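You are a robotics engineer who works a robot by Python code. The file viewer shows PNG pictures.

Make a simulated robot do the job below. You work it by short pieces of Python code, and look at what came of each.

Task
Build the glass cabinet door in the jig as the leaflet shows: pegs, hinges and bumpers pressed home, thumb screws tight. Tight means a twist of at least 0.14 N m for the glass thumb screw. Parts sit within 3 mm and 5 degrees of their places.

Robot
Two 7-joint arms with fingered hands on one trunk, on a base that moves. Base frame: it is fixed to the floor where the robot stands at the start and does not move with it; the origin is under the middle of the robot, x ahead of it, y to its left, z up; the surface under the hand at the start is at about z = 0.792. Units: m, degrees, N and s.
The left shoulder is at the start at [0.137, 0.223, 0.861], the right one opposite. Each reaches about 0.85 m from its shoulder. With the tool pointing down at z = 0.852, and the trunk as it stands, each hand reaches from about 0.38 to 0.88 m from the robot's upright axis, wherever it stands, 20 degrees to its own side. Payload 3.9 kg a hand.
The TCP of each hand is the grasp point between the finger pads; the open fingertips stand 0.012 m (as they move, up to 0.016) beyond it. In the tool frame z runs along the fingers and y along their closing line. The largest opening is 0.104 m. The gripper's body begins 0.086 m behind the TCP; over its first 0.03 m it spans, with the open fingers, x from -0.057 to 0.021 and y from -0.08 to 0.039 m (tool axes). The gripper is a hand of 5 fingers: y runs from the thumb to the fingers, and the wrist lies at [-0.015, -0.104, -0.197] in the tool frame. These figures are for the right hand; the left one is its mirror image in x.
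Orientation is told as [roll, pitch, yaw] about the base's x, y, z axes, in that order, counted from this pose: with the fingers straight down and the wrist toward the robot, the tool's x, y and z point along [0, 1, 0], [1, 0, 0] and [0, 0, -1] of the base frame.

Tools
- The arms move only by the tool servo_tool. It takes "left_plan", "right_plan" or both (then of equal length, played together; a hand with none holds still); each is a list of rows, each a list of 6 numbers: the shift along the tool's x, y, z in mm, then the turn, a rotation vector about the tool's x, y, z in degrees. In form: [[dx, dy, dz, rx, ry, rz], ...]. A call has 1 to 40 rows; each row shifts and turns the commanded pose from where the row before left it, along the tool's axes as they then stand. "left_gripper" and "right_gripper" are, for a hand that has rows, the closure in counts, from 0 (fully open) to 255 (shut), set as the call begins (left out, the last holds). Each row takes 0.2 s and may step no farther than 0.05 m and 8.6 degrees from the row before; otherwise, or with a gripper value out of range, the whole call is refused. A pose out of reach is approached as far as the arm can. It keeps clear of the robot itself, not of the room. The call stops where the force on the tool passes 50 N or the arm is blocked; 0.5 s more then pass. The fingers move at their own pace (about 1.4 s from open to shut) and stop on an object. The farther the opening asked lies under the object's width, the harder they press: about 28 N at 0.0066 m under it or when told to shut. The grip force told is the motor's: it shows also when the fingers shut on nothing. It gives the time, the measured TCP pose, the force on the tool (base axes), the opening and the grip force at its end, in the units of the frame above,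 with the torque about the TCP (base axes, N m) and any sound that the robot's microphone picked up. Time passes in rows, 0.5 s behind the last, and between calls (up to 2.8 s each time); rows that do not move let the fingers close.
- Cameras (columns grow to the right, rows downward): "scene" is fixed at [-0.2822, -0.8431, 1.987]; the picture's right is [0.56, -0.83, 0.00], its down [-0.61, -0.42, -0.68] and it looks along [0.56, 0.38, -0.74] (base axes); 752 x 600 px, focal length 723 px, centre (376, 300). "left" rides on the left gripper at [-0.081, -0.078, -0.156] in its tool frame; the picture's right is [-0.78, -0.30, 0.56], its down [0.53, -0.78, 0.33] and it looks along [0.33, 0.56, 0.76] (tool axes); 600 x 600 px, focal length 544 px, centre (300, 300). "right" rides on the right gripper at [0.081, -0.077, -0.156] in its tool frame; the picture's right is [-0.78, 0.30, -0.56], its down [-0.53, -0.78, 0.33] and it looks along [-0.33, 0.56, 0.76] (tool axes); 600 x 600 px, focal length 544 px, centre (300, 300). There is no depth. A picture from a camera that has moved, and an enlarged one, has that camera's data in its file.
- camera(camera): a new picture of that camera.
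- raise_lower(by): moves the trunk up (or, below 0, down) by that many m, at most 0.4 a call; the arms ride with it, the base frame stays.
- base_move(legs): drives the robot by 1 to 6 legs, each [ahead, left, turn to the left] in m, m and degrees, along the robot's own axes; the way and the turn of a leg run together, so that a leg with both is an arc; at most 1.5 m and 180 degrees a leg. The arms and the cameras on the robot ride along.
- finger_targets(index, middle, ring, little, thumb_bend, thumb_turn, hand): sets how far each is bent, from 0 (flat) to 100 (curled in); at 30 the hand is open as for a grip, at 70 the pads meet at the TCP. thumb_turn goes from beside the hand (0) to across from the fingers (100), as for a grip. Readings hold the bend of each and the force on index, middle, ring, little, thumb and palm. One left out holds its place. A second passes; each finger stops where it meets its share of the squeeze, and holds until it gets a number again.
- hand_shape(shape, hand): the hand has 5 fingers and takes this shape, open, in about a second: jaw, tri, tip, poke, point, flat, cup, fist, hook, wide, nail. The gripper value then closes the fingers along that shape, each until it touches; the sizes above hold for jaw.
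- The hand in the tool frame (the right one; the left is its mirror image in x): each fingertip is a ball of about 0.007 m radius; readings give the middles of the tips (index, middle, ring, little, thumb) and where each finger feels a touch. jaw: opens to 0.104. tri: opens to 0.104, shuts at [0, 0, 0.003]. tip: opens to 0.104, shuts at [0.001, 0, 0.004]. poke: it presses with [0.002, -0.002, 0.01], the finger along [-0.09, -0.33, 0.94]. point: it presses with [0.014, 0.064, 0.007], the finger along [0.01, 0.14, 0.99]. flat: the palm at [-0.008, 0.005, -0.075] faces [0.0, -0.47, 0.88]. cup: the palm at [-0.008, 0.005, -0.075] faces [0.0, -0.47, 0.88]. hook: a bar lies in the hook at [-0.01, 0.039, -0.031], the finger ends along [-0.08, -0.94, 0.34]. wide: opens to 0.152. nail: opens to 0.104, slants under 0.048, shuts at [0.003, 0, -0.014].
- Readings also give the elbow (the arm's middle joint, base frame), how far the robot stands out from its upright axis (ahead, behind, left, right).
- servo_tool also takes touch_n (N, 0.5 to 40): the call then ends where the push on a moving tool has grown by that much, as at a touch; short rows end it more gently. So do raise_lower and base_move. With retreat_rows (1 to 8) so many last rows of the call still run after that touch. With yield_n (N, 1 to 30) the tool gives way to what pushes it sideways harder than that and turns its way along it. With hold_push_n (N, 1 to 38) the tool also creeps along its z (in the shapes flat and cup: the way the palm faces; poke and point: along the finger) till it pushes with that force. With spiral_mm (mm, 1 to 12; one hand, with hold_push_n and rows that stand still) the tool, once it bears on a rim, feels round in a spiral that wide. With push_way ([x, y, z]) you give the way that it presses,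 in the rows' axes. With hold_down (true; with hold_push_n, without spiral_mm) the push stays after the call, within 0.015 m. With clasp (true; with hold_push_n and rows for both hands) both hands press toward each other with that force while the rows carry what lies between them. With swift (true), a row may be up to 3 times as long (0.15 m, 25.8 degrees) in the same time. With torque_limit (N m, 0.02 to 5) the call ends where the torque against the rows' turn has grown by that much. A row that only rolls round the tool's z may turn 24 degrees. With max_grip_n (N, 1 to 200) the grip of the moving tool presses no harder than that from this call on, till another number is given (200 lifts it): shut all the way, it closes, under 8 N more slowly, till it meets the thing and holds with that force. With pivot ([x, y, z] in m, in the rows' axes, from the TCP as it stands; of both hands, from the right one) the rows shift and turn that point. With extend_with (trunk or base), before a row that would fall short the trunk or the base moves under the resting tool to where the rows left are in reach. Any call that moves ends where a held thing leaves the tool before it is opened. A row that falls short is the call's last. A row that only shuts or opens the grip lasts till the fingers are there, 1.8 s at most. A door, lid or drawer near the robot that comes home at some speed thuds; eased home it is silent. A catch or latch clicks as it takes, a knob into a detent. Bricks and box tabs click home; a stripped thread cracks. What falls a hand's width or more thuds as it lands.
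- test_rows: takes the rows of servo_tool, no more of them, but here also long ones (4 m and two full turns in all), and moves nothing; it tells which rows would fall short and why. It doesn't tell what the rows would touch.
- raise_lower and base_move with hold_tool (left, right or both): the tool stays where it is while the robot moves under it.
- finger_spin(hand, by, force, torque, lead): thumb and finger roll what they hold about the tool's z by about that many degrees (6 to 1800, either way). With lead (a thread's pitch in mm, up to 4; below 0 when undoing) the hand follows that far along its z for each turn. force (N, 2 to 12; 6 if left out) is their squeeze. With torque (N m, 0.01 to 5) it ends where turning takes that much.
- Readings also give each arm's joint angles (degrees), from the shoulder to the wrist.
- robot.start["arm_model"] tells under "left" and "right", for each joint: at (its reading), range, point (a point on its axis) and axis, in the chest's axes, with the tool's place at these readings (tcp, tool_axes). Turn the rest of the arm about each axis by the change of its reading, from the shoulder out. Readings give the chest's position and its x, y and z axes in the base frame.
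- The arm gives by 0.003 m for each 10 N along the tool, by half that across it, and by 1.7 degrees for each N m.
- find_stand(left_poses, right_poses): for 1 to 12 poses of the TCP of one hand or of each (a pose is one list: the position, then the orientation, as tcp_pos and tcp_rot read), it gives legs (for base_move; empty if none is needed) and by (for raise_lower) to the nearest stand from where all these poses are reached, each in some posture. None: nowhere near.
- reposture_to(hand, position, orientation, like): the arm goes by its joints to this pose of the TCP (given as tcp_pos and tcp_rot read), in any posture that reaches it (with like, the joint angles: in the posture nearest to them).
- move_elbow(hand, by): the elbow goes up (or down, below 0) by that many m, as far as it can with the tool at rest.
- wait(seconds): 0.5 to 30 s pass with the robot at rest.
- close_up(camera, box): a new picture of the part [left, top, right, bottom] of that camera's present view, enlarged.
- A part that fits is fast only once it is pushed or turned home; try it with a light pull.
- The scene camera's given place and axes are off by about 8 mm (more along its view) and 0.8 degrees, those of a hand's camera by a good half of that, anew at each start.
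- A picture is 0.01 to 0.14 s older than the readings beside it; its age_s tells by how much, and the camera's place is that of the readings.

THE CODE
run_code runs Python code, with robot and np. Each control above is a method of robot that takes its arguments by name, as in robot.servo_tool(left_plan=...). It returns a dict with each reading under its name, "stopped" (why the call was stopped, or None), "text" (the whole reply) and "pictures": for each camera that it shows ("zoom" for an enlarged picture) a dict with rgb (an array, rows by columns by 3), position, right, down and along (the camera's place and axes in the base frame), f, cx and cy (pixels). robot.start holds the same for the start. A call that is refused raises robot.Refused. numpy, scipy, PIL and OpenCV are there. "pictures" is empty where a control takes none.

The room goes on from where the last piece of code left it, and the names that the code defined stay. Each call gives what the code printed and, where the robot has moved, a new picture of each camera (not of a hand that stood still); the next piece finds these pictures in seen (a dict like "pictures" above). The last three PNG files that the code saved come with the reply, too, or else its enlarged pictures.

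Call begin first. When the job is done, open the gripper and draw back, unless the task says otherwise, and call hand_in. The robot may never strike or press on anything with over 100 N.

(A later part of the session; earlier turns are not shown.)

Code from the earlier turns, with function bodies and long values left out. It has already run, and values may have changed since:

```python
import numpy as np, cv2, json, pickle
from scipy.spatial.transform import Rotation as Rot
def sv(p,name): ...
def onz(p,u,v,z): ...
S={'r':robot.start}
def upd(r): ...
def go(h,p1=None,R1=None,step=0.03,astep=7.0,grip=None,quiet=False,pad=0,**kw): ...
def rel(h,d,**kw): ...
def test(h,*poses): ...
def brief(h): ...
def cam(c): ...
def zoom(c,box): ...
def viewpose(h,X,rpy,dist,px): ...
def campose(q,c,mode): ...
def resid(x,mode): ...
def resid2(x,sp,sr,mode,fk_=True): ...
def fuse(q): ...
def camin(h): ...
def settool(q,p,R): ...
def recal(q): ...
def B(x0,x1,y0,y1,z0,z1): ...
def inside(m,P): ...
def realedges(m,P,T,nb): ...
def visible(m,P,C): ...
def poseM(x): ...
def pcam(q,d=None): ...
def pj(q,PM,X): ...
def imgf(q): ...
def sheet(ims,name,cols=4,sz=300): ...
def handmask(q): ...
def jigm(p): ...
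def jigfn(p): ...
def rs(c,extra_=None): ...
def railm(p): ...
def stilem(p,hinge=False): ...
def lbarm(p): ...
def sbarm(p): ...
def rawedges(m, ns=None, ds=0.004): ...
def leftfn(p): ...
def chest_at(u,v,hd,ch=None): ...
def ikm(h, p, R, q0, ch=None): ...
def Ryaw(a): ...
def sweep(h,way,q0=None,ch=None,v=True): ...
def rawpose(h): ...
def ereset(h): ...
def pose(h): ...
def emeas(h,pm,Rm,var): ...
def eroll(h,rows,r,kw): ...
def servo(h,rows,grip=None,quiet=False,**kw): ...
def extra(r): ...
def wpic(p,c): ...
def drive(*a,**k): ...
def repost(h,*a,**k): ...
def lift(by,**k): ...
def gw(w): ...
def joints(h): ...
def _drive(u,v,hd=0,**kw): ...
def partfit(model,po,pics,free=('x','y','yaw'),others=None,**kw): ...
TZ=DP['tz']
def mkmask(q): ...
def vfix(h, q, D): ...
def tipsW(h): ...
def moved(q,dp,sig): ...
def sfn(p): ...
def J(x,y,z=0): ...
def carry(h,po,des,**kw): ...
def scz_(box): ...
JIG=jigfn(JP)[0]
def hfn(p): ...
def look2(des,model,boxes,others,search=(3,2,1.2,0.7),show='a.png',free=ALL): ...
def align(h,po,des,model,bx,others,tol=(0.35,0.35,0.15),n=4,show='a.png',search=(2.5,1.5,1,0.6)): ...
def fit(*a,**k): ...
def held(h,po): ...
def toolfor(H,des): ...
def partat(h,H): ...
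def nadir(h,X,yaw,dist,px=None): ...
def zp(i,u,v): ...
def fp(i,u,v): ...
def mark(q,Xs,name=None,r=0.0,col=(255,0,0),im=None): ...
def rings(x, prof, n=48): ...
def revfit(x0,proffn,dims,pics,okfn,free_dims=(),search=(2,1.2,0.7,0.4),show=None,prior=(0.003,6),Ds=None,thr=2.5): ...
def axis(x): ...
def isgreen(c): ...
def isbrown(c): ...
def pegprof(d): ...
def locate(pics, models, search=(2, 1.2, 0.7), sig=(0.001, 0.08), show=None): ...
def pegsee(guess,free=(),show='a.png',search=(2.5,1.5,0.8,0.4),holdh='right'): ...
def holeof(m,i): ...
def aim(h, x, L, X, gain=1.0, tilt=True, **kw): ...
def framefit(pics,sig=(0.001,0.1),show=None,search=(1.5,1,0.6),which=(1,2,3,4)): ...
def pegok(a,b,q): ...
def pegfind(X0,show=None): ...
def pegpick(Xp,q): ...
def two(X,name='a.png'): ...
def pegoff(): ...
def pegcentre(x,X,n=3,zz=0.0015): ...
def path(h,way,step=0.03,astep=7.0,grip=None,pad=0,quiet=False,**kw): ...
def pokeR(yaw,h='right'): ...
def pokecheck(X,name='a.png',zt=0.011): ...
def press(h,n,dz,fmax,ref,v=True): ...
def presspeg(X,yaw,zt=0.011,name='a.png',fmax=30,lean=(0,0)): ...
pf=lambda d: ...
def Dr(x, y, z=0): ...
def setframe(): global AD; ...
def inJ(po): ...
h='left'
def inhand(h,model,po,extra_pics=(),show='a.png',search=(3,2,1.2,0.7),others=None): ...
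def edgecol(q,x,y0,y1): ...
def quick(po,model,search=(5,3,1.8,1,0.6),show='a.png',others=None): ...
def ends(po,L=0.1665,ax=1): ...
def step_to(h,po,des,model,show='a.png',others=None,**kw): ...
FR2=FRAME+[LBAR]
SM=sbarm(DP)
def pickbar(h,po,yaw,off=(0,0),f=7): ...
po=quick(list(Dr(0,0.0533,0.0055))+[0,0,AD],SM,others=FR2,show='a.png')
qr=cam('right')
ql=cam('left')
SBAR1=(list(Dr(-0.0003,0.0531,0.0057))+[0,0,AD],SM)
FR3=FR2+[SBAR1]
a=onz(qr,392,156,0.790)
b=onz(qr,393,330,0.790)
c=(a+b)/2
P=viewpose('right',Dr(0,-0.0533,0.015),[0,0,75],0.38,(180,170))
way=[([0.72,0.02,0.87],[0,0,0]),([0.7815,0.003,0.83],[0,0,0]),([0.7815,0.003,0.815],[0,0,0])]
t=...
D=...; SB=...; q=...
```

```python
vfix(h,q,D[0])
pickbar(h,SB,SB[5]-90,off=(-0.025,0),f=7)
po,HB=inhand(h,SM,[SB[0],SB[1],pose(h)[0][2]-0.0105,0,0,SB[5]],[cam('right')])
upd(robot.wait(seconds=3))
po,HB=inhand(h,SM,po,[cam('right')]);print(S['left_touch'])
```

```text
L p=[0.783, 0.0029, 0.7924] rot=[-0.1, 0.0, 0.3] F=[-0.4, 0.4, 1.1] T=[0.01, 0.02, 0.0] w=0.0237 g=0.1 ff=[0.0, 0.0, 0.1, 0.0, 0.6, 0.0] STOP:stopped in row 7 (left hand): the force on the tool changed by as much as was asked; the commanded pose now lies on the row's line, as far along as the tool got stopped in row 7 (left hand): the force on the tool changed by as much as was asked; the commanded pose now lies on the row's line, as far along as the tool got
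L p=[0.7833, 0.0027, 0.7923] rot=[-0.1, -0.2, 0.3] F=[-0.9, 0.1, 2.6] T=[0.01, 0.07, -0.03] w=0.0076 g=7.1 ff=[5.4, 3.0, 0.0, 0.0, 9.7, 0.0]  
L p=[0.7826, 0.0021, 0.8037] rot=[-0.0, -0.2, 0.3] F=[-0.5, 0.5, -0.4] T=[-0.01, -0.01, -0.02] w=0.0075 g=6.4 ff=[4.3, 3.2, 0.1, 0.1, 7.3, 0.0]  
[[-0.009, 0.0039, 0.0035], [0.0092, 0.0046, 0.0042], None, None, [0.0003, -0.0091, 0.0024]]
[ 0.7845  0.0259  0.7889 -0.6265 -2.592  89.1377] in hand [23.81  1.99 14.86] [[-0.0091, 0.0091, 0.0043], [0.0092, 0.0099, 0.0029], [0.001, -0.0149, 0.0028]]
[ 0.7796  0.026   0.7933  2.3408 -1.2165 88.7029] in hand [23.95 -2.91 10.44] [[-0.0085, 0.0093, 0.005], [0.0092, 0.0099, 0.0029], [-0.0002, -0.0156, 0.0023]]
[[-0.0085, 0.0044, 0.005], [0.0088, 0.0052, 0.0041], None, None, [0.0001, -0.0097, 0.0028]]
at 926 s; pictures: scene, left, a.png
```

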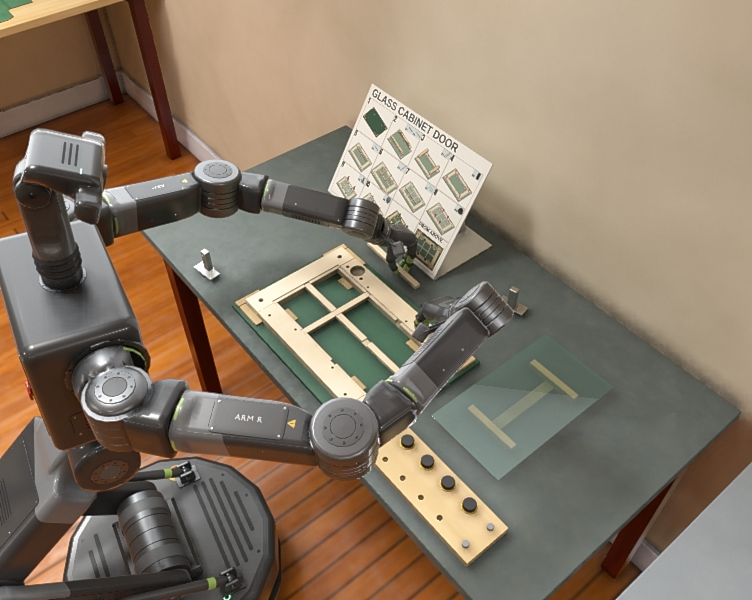

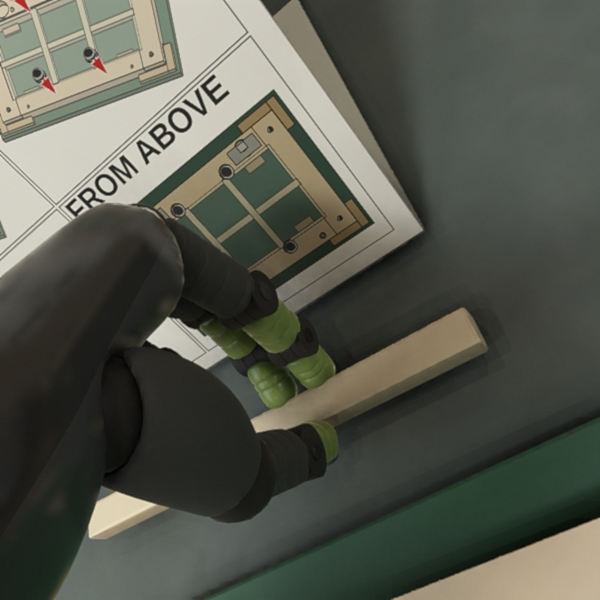

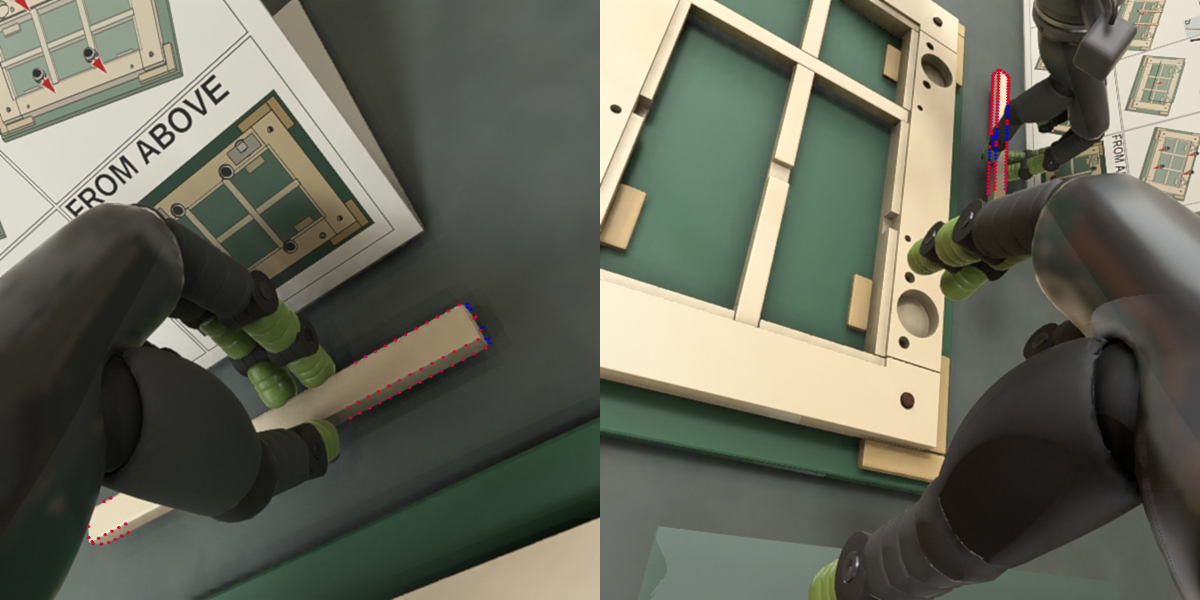

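```python
r=path(h,[([0.775,0.002,0.842],None),([0.60,-0.04,0.845],None),([0.575,-0.08,0.845],[0,0,-90]),(Dr(-0.024,-0.056,0.042),None)],step=0.02,astep=5,pad=2)
print(S['left_touch']);joints(h)
po=quick(partat(h,HB),SM,others=FR3);print(ends(po,0.0914,0))
```

```text
L p=[0.5522, -0.1262, 0.8357] rot=[-0.4, 0.1, -90.0] F=[0.3, 0.2, 0.2] T=[-0.02, 0.0, -0.02] w=0.0062 g=6.5 ff=[4.3, 3.2, 0.0, 0.1, 7.5, 0.0]  
[[-0.0079, 0.0042, 0.0047], [0.0087, 0.0047, 0.0046], None, None, [-0.0005, -0.0103, 0.0028]]
left [86.2, 17.4, -89.7, 82.2, 92.8, -50.9, -18.5] elbow [0.475 0.265 1.058]
[ -1.22 -53.26  30.69   0.16  -0.44  -3.23]
[[90.03, -58.41, 31.38], [-92.47, -48.11, 29.99]]
at 936 s; pictures: scene, left, a.png
```

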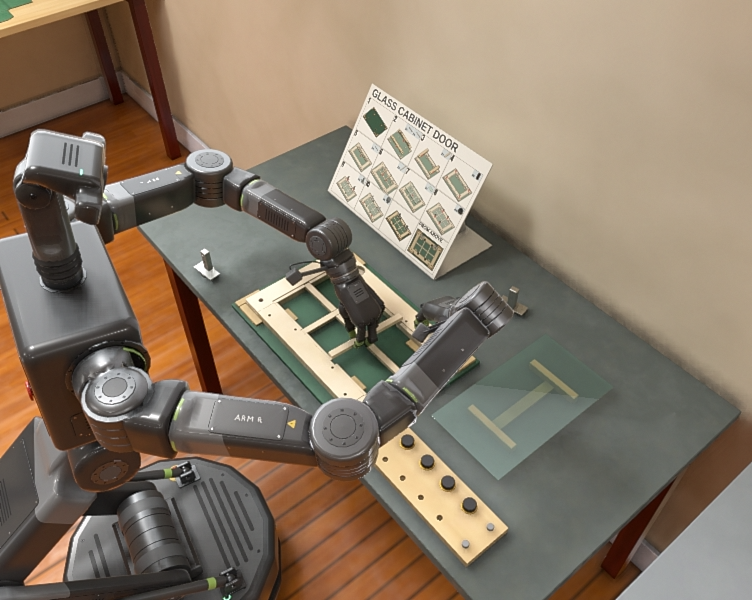

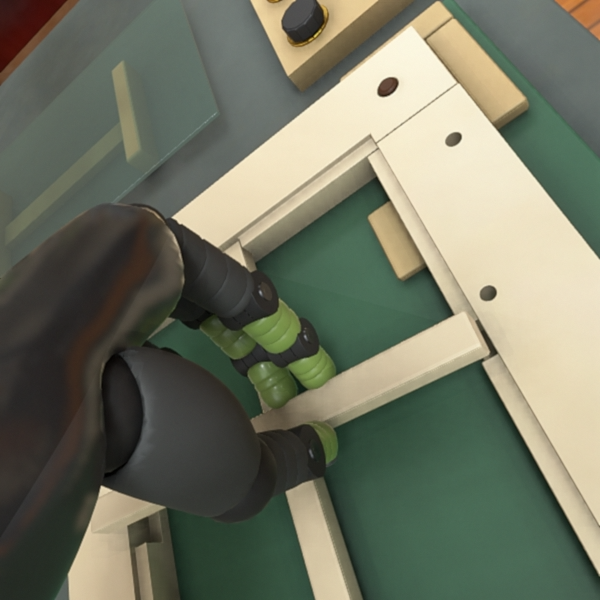

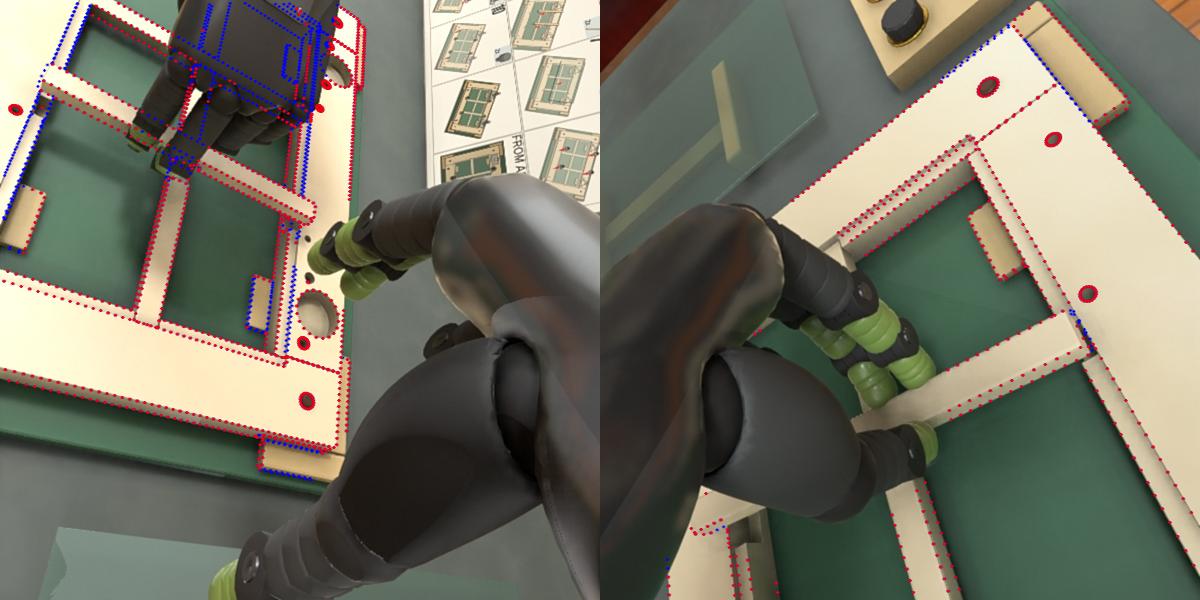

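```python
des=list(Dr(0.0,-0.0533,0.024))+[0,-2.0,AD]
for k in range(3):
    d=np.array(des)-np.array(po);d[3:]=(d[3:]+180)%360-180;tg=list(np.array(po)+(1 if k==0 else 0.6)*d)
    po=step_to(h,po,tg,SM,others=FR3);print(ends(po,0.0914,0))
    e=inJ(po)-inJ(des)
    if abs(e[0])<0.3 and abs(e[1])<0.3 and abs(e[5])<0.3:break
```

```text
[  0.31 -53.38  23.82  -0.17  -2.17  -0.21]
[[91.64, -53.72, 27.28], [-91.03, -53.05, 20.36]]
[  0.31 -53.57  24.63  -0.23  -2.09   0.27]
[[91.65, -53.14, 27.97], [-91.03, -54.01, 21.3]]
[  0.27 -53.57  24.53  -0.07  -2.05   0.29]
[[91.61, -53.11, 27.8], [-91.07, -54.02, 21.25]]
at 945 s; pictures: scene, left, a.png
```

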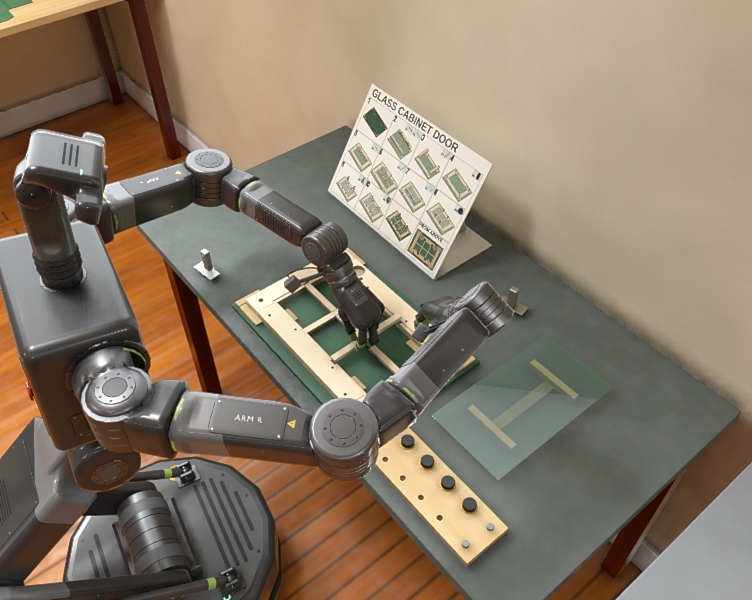

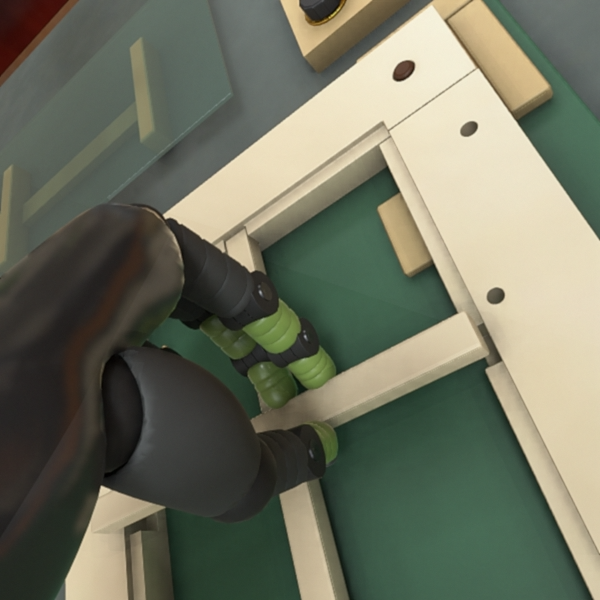

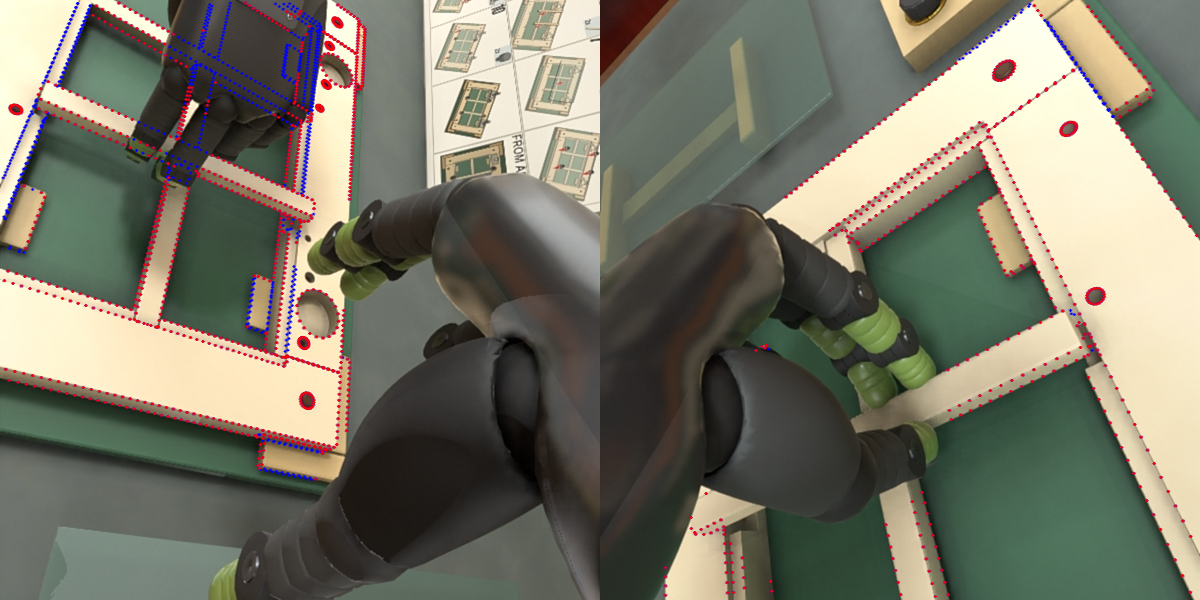

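```python
r=rel(h,[-0.0001,0.0004,0],step=0.001,quiet=True)
r=rel(h,[0,0,-0.008],step=0.001,touch_n=3)
po2=list(po);po2[2]-=0.008;po2[1]+=0.0004
po=quick(po2,SM,others=FR3);print(ends(po,0.0914,0))
```

```text
L p=[0.5536, -0.1259, 0.82] rot=[1.1, -0.3, -86.7] F=[0.6, 0.1, 0.4] T=[-0.01, -0.01, 0.01] w=0.0062 g=7.3 ff=[4.1, 3.2, 0.1, 0.0, 7.4, 0.0]  
[  0.27 -52.51  17.5    0.3   -2.06   0.29]
[[91.61, -52.05, 20.79], [-91.07, -52.98, 14.22]]
at 951 s; pictures: scene, left, a.png
```

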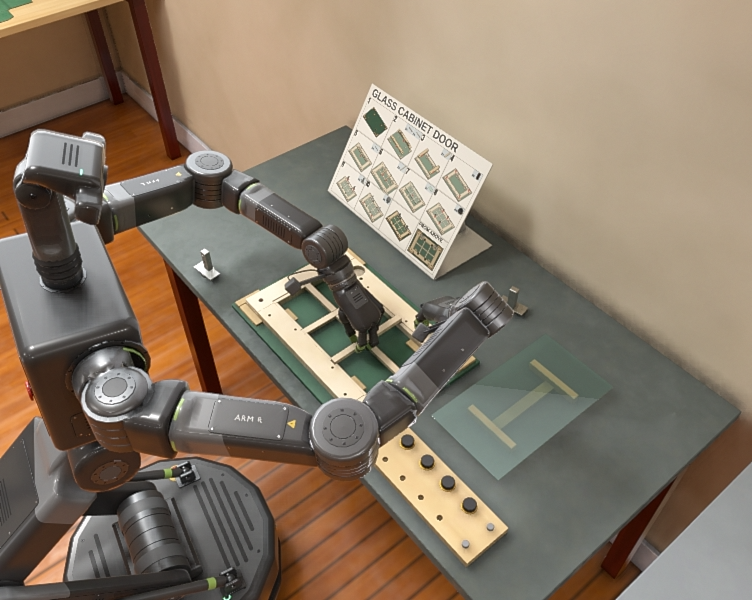

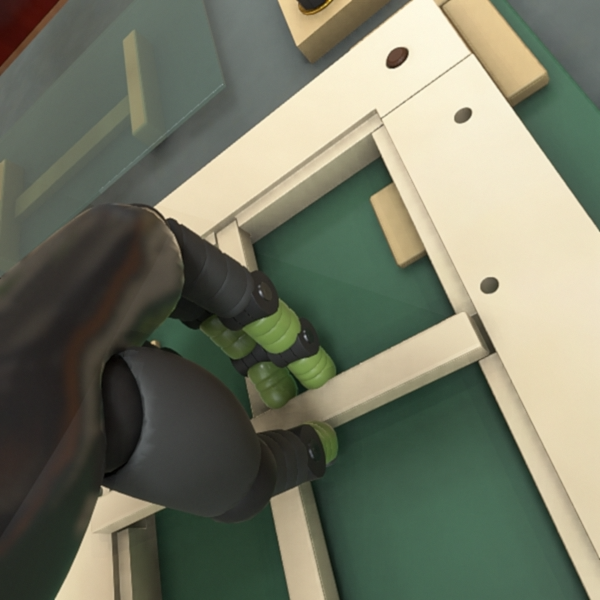

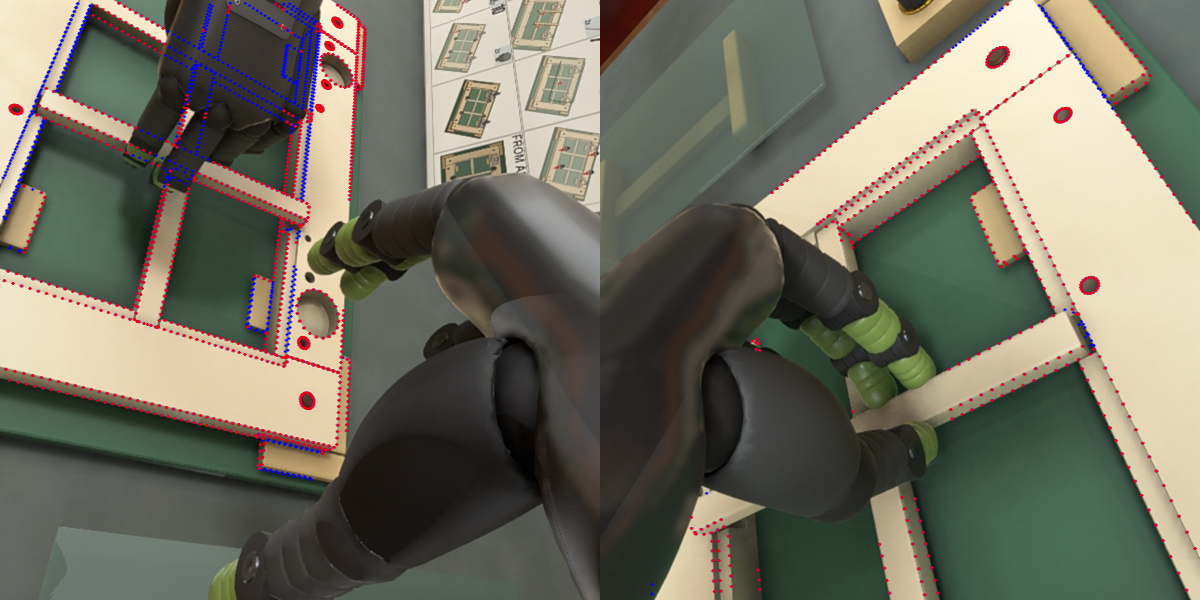

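```python
tg=list(Dr(-0.0001,-0.0532,0.0168))+[0.3,-2.06,AD]
po=step_to(h,po,tg,SM,others=FR3);print(ends(po,0.0914,0))
e=inJ(po)
if abs(e[1]+53.3)<0.6 and abs(e[5])<0.4:
    r=rel(h,[0,0,-0.007],step=0.001,touch_n=3)
    po2=list(po);po2[2]=pose(h)[0][2]-0.0095
    po=quick(po2,SM,others=FR3);print(ends(po,0.0914,0))
```

```text
[ -0.22 -54.09  15.75   0.72  -2.12  -0.43]
[[91.11, -54.77, 19.14], [-91.56, -53.4, 12.36]]
at 954 s; pictures: scene, a.png
```

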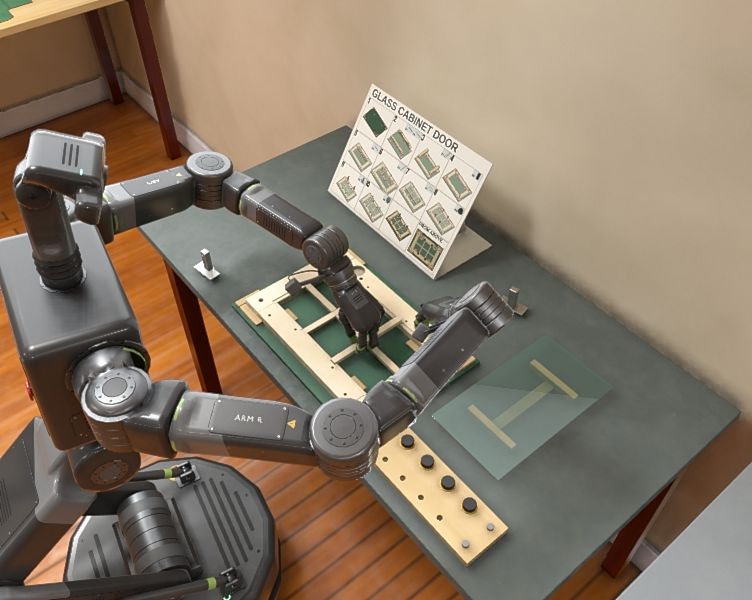

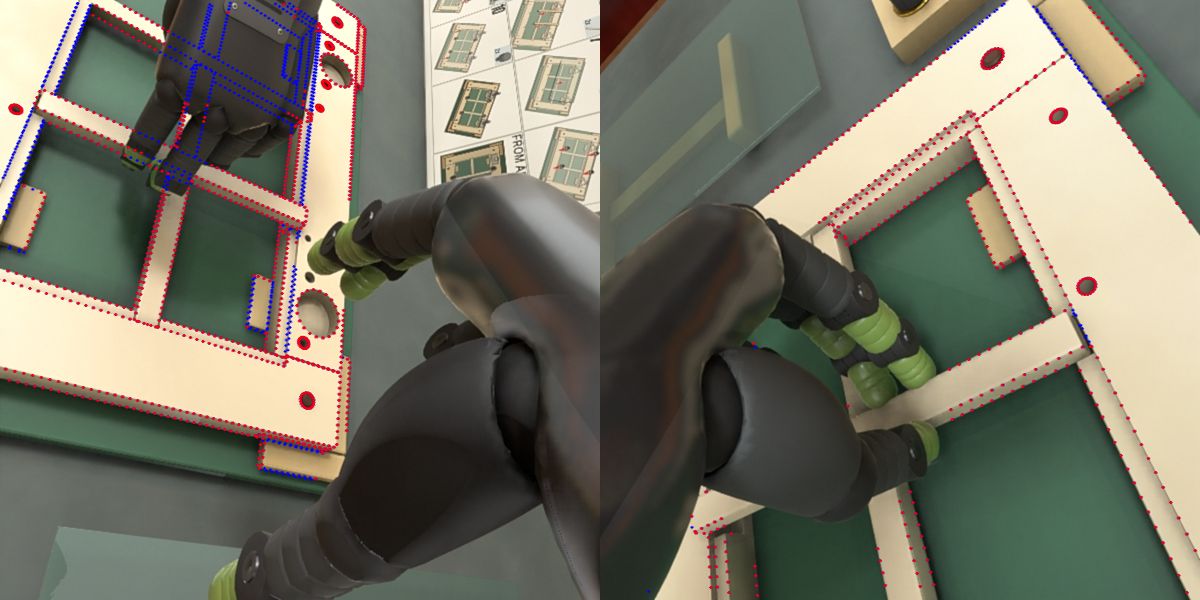

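```python
p,R=pose(h)
r=go(h,p+[0,0.0005,-0.002],Rot.from_euler('z',0.25,degrees=True).as_matrix()@R,step=0.001,pad=1,quiet=True)
po2=list(po);po2[2]-=0.002;po2[1]+=0.0006;po2[5]+=0.3
po=quick(po2,SM,others=FR3);print(ends(po,0.0914,0))
e=ends(po,0.0914,0)
if abs(e[0][1]+53.3)<0.7:
    r=rel(h,[0,0,-0.006],step=0.001,touch_n=3)
    po2=list(po);po2[2]=pose(h)[0][2]-0.0095
    po=quick(po2,SM,others=FR3);print(ends(po,0.0914,0))
```

```text
[ -0.27 -52.92  14.75   0.56  -2.7   -0.18]
[[91.03, -53.21, 19.06], [-91.57, -52.63, 10.45]]
L p=[0.5534, -0.1269, 0.8149] rot=[1.1, -0.3, -87.1] F=[0.2, 0.7, 1.6] T=[0.02, -0.03, 0.01] w=0.0064 g=7.0 ff=[3.8, 3.4, 0.0, 0.0, 8.0, 0.0] STOP:stopped in row 6 (left hand): the force on the tool changed by as much as was asked; the commanded pose now lies on the row's line, as far along as the tool got stopped in row 6 (left hand): the force on the tool changed by as much as was asked; the commanded pose now lies on the row's line, as far along as the tool got
[  0.79 -53.    12.38   0.51  -4.18   0.12]
[[91.94, -52.81, 19.04], [-90.37, -53.19, 5.71]]
at 962 s; pictures: scene, left, a.png
```

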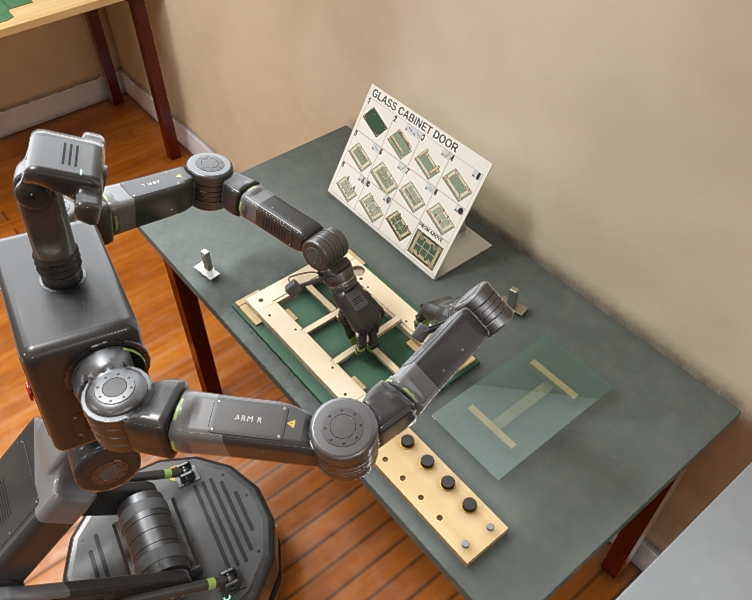

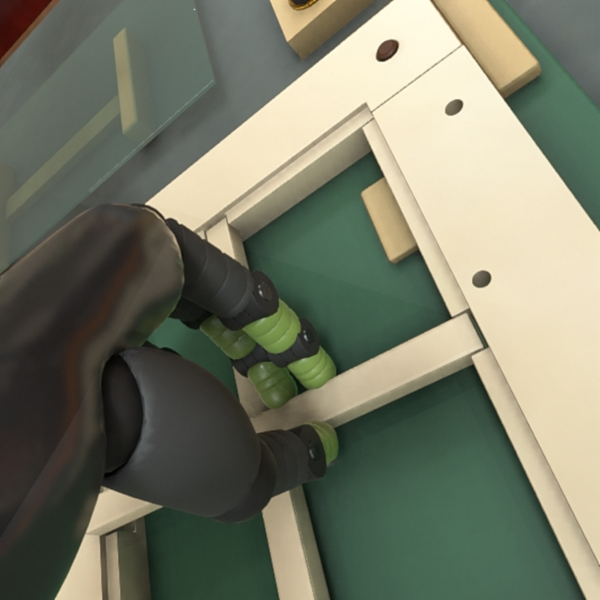

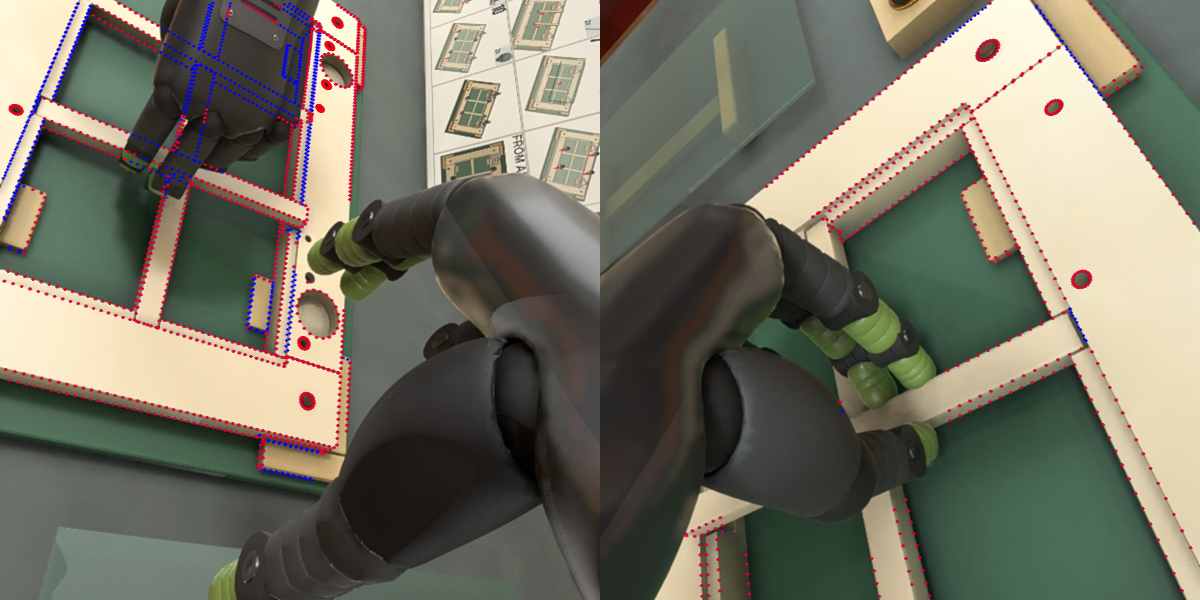

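```python
r=rel(h,[-0.0014,-0.0001,0.0002],step=0.0007,pad=1,quiet=True)
po2=list(po);po2[0]-=0.0013
po=quick(po2,SM,others=FR3);print(ends(po,0.0914,0),brief(h))
tg=list(po);tg[2]-=0.003;tg[4]+=1.9
r=carry(h,po,tg,step=0.001,astep=0.6,touch_n=3)
po=quick(tg,SM,others=FR3);print(ends(po,0.0914,0))
sv(zoom('right',[250,170,340,260]),'b.png')
```

```text
[ -2.15 -53.44  10.87   1.13  -2.38  -0.09]
[[89.17, -53.59, 14.67], [-93.48, -53.29, 7.07]] L p=[0.5522, -0.1269, 0.8149] rot=[1.1, -0.2, -87.1] F=[-0.1, -0.1, 0.0] T=[-0.04, -0.01, -0.02] w=0.0066 g=6.9 ff=[4.0, 3.3, 0.0, 0.0, 7.4, 0.1]
L p=[0.5523, -0.1268, 0.813] rot=[-0.9, -0.1, -87.1] F=[-0.1, -0.4, -0.4] T=[-0.04, -0.01, -0.02] w=0.0066 g=6.9 ff=[4.1, 3.2, 0.0, 0.1, 7.3, 0.0]  
[ -1.53 -53.16   8.86   1.84  -1.69  -0.16]
[[89.83, -53.42, 11.56], [-92.89, -52.9, 6.16]]
at 971 s; pictures: scene, a.png, b.png
```

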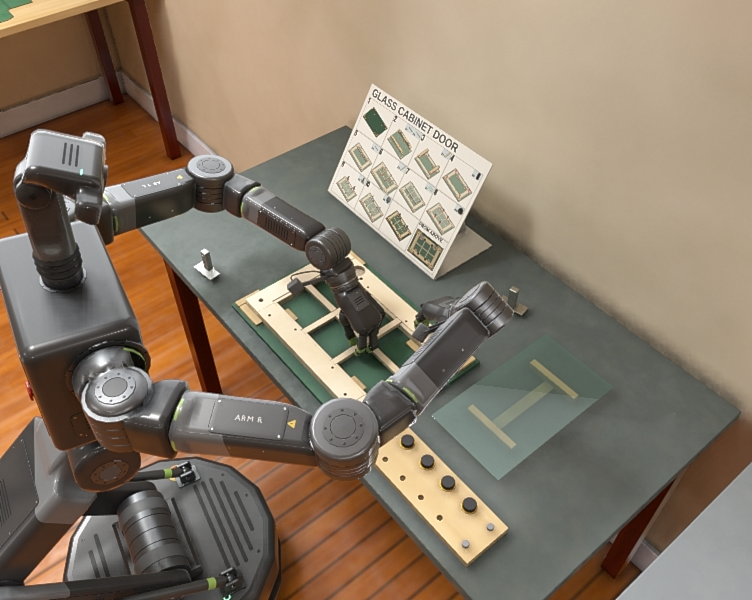

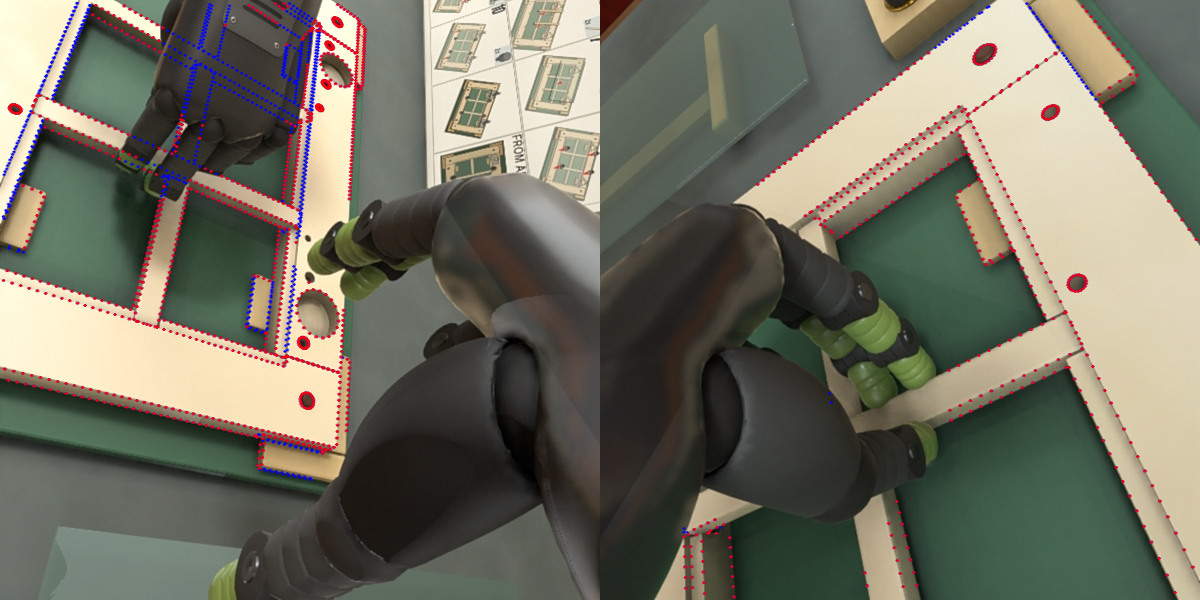

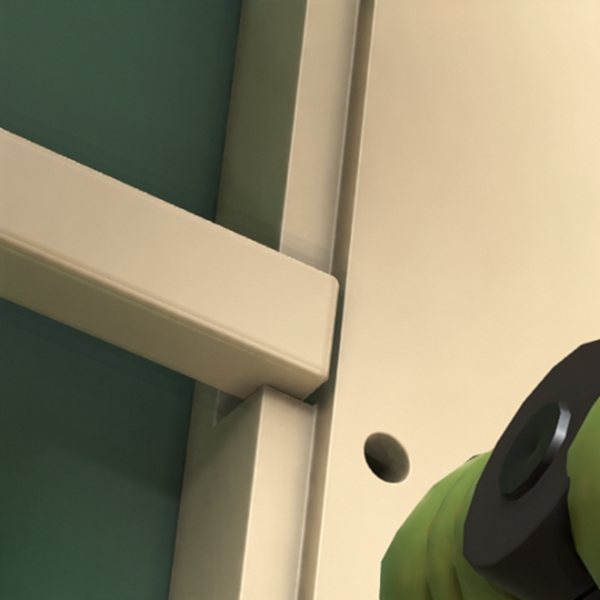

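```python
r=rel(h,[0.0008,0,0],step=0.0008,quiet=True)
r=rel(h,[0,0,-0.002],step=0.0007,touch_n=3)
r=servo(h,[[0]*6]*3,grip=gw(0.02))
r=rel(h,[-0.001,0,0.04],step=0.008,quiet=True)
r=go(h,[0.56,0.06,0.92],[0,0,-70],quiet=True)
po=look2(list(Dr(0,-0.0533,0.0057))+[0,0,AD],SM,[('right',[0,60,320,380])],FR3);print(ends(po,0.0914,0))
sheet([zoom('right',[250,170,340,260]),zoom('right',[0,60,90,150]),zoom('right',[135,125,225,215])],'b.png',3,500)
```

```text
L p=[0.5526, -0.1269, 0.8113] rot=[-1.0, 0.0, -87.1] F=[0.7, 0.6, -0.3] T=[-0.01, 0.01, 0.01] w=0.0066 g=7.5 ff=[4.1, 3.3, 0.0, 0.1, 7.3, 0.0]  
L p=[0.5525, -0.1269, 0.8113] rot=[-1.0, 0.0, -87.1] F=[-1.0, 1.2, 0.3] T=[-0.04, -0.01, 0.0] w=0.0212 g=0.0 ff=[0.0, 0.0, 0.0, 0.0, 0.0, 0.0]  
[ -0.87 -53.61   5.81  -1.17  -0.01   0.04]
[[90.53, -53.55, 5.82], [-92.27, -53.67, 5.8]]
at 985 s; pictures: scene, left, a.png, b.png
```

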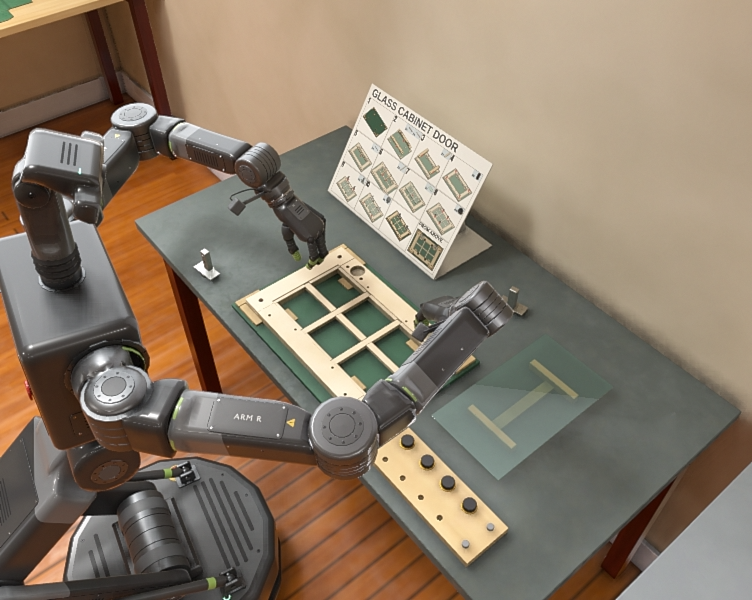

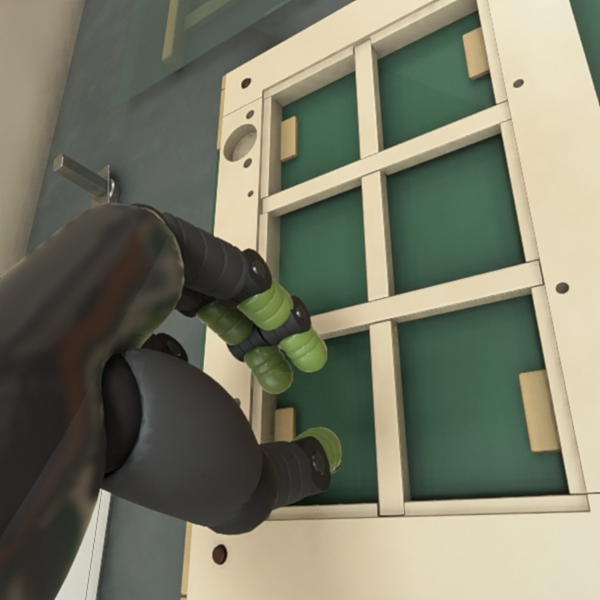

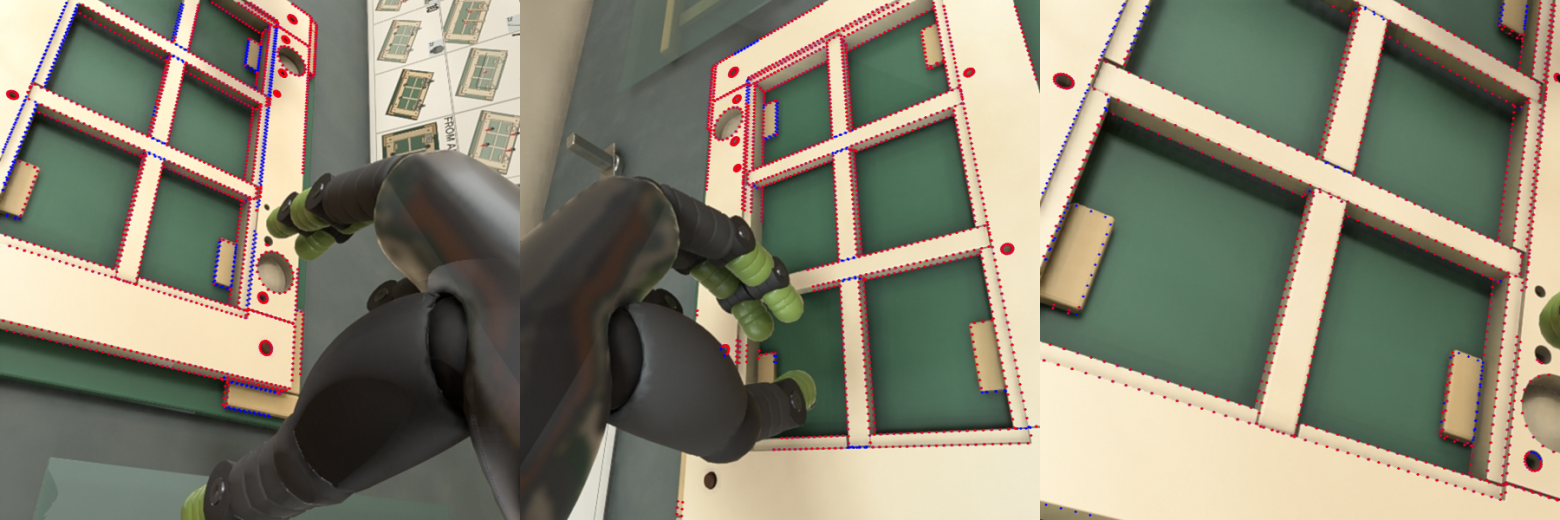

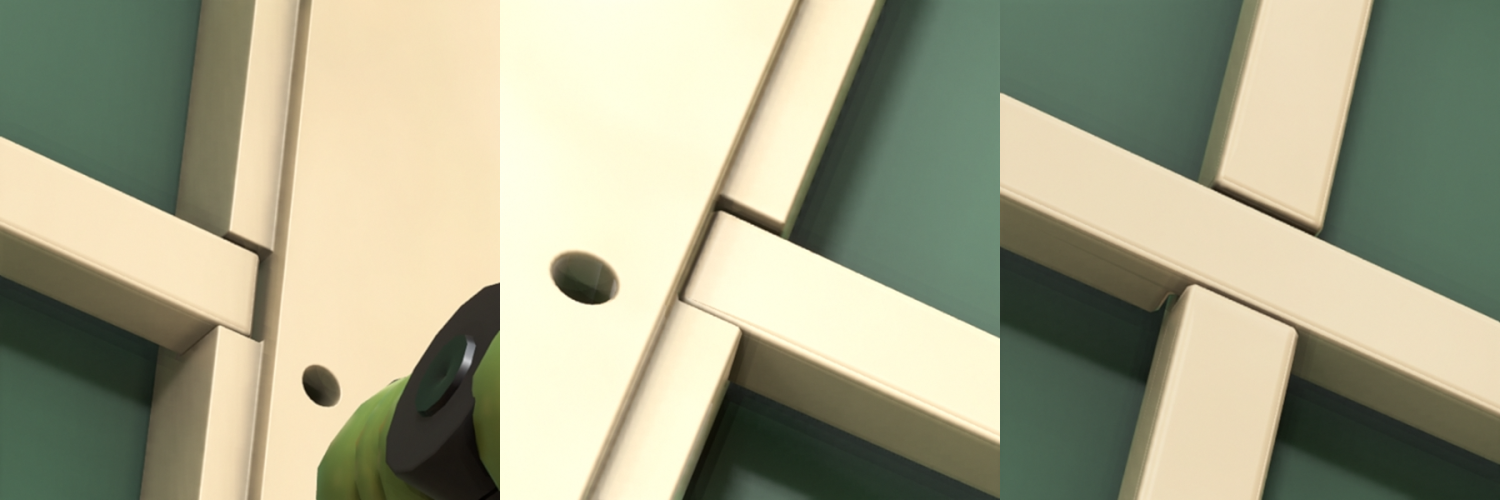

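```python
SBAR2=(list(Dr(-0.0007,-0.0535,0.0057))+[0,0,AD],SM);FR4=FR3+[SBAR2]
GX=np.array([0.725,-0.44,0.805])
for rp,dist,px in [([0,0,-10],0.50,(200,230)),([0,0,0],0.45,(200,230)),([0,0,20],0.45,(200,230))]:
    P=viewpose('right',GX,rp,dist,px);t=test('right',(P,rp));print(rp,P)
```

```text
test 11 every row is in reach
right fingertips at the last pose, as now bent (base frame): [[0.426, -0.563, 1.052], [0.418, -0.579, 1.051], [0.352, -0.564, 1.11], [0.345, -0.573, 1.117], [0.316, -0.519, 1.053]]
[0, 0, -10] [ 0.50505026 -0.42230462  1.0562762 ]
test 10 every row is in reach
right fingertips at the last pose, as now bent (base frame): [[0.445, -0.603, 1.013], [0.44, -0.62, 1.012], [0.372, -0.617, 1.071], [0.367, -0.627, 1.078], [0.329, -0.579, 1.014]]
[0, 0, 0] [ 0.53483137 -0.46640707  1.01631103]
test 7 every row is in reach
right fingertips at the last pose, as now bent (base frame): [[0.446, -0.649, 1.013], [0.447, -0.667, 1.012], [0.383, -0.687, 1.071], [0.381, -0.699, 1.078], [0.329, -0.666, 1.014]]
[0, 0, 20] [ 0.55533169 -0.52985603  1.01631103]
at 987 s; pictures: scene
```

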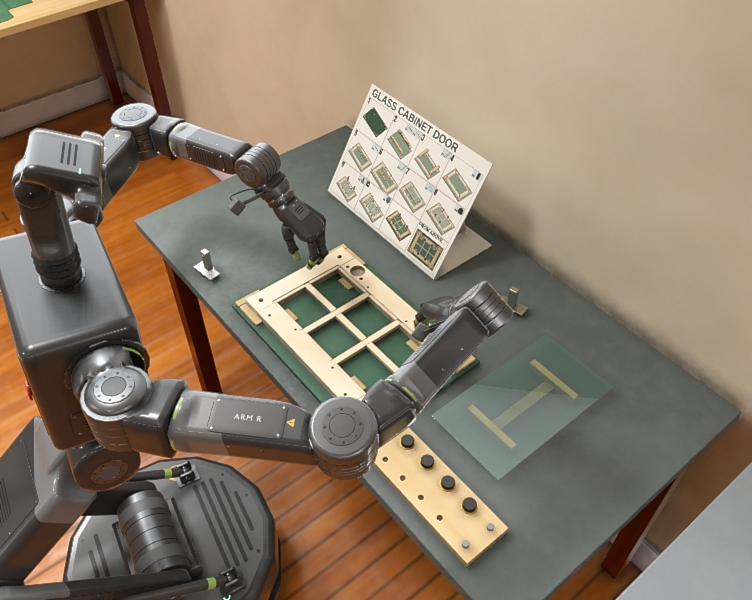

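```python
P=viewpose('right',GX,[0,0,-10],0.50,(200,230))
go('right',P,[0,0,-10],pad=1)
g1=cam('right');sv(g1,'a.png')
PL=viewpose('left',GX,[0,-25,-70],0.48,(400,200));print(PL)
t=test('left',(PL,[0,-25,-70]))
gs=scz_([420,325,630,493]);sv(gs,'b.png')
```

```text
R p=[0.5055, -0.4213, 1.0551] rot=[-0.0, 0.1, -9.9] F=[-0.2, -0.7, -0.5] T=[0.0, 0.0, 0.03] w=0.0963 g=0.0 ff=[0.0, 0.1, 0.1, 0.0, 0.0, 0.0]  
[ 0.66621234 -0.15503548  0.90246835]
test 5 every row is in reach
left fingertips at the last pose, as now bent (base frame): [[0.59, -0.351, 0.905], [0.607, -0.35, 0.905], [0.621, -0.302, 0.948], [0.632, -0.298, 0.954], [0.597, -0.319, 0.891]]
at 994 s; pictures: scene, right, a.png, b.png
```

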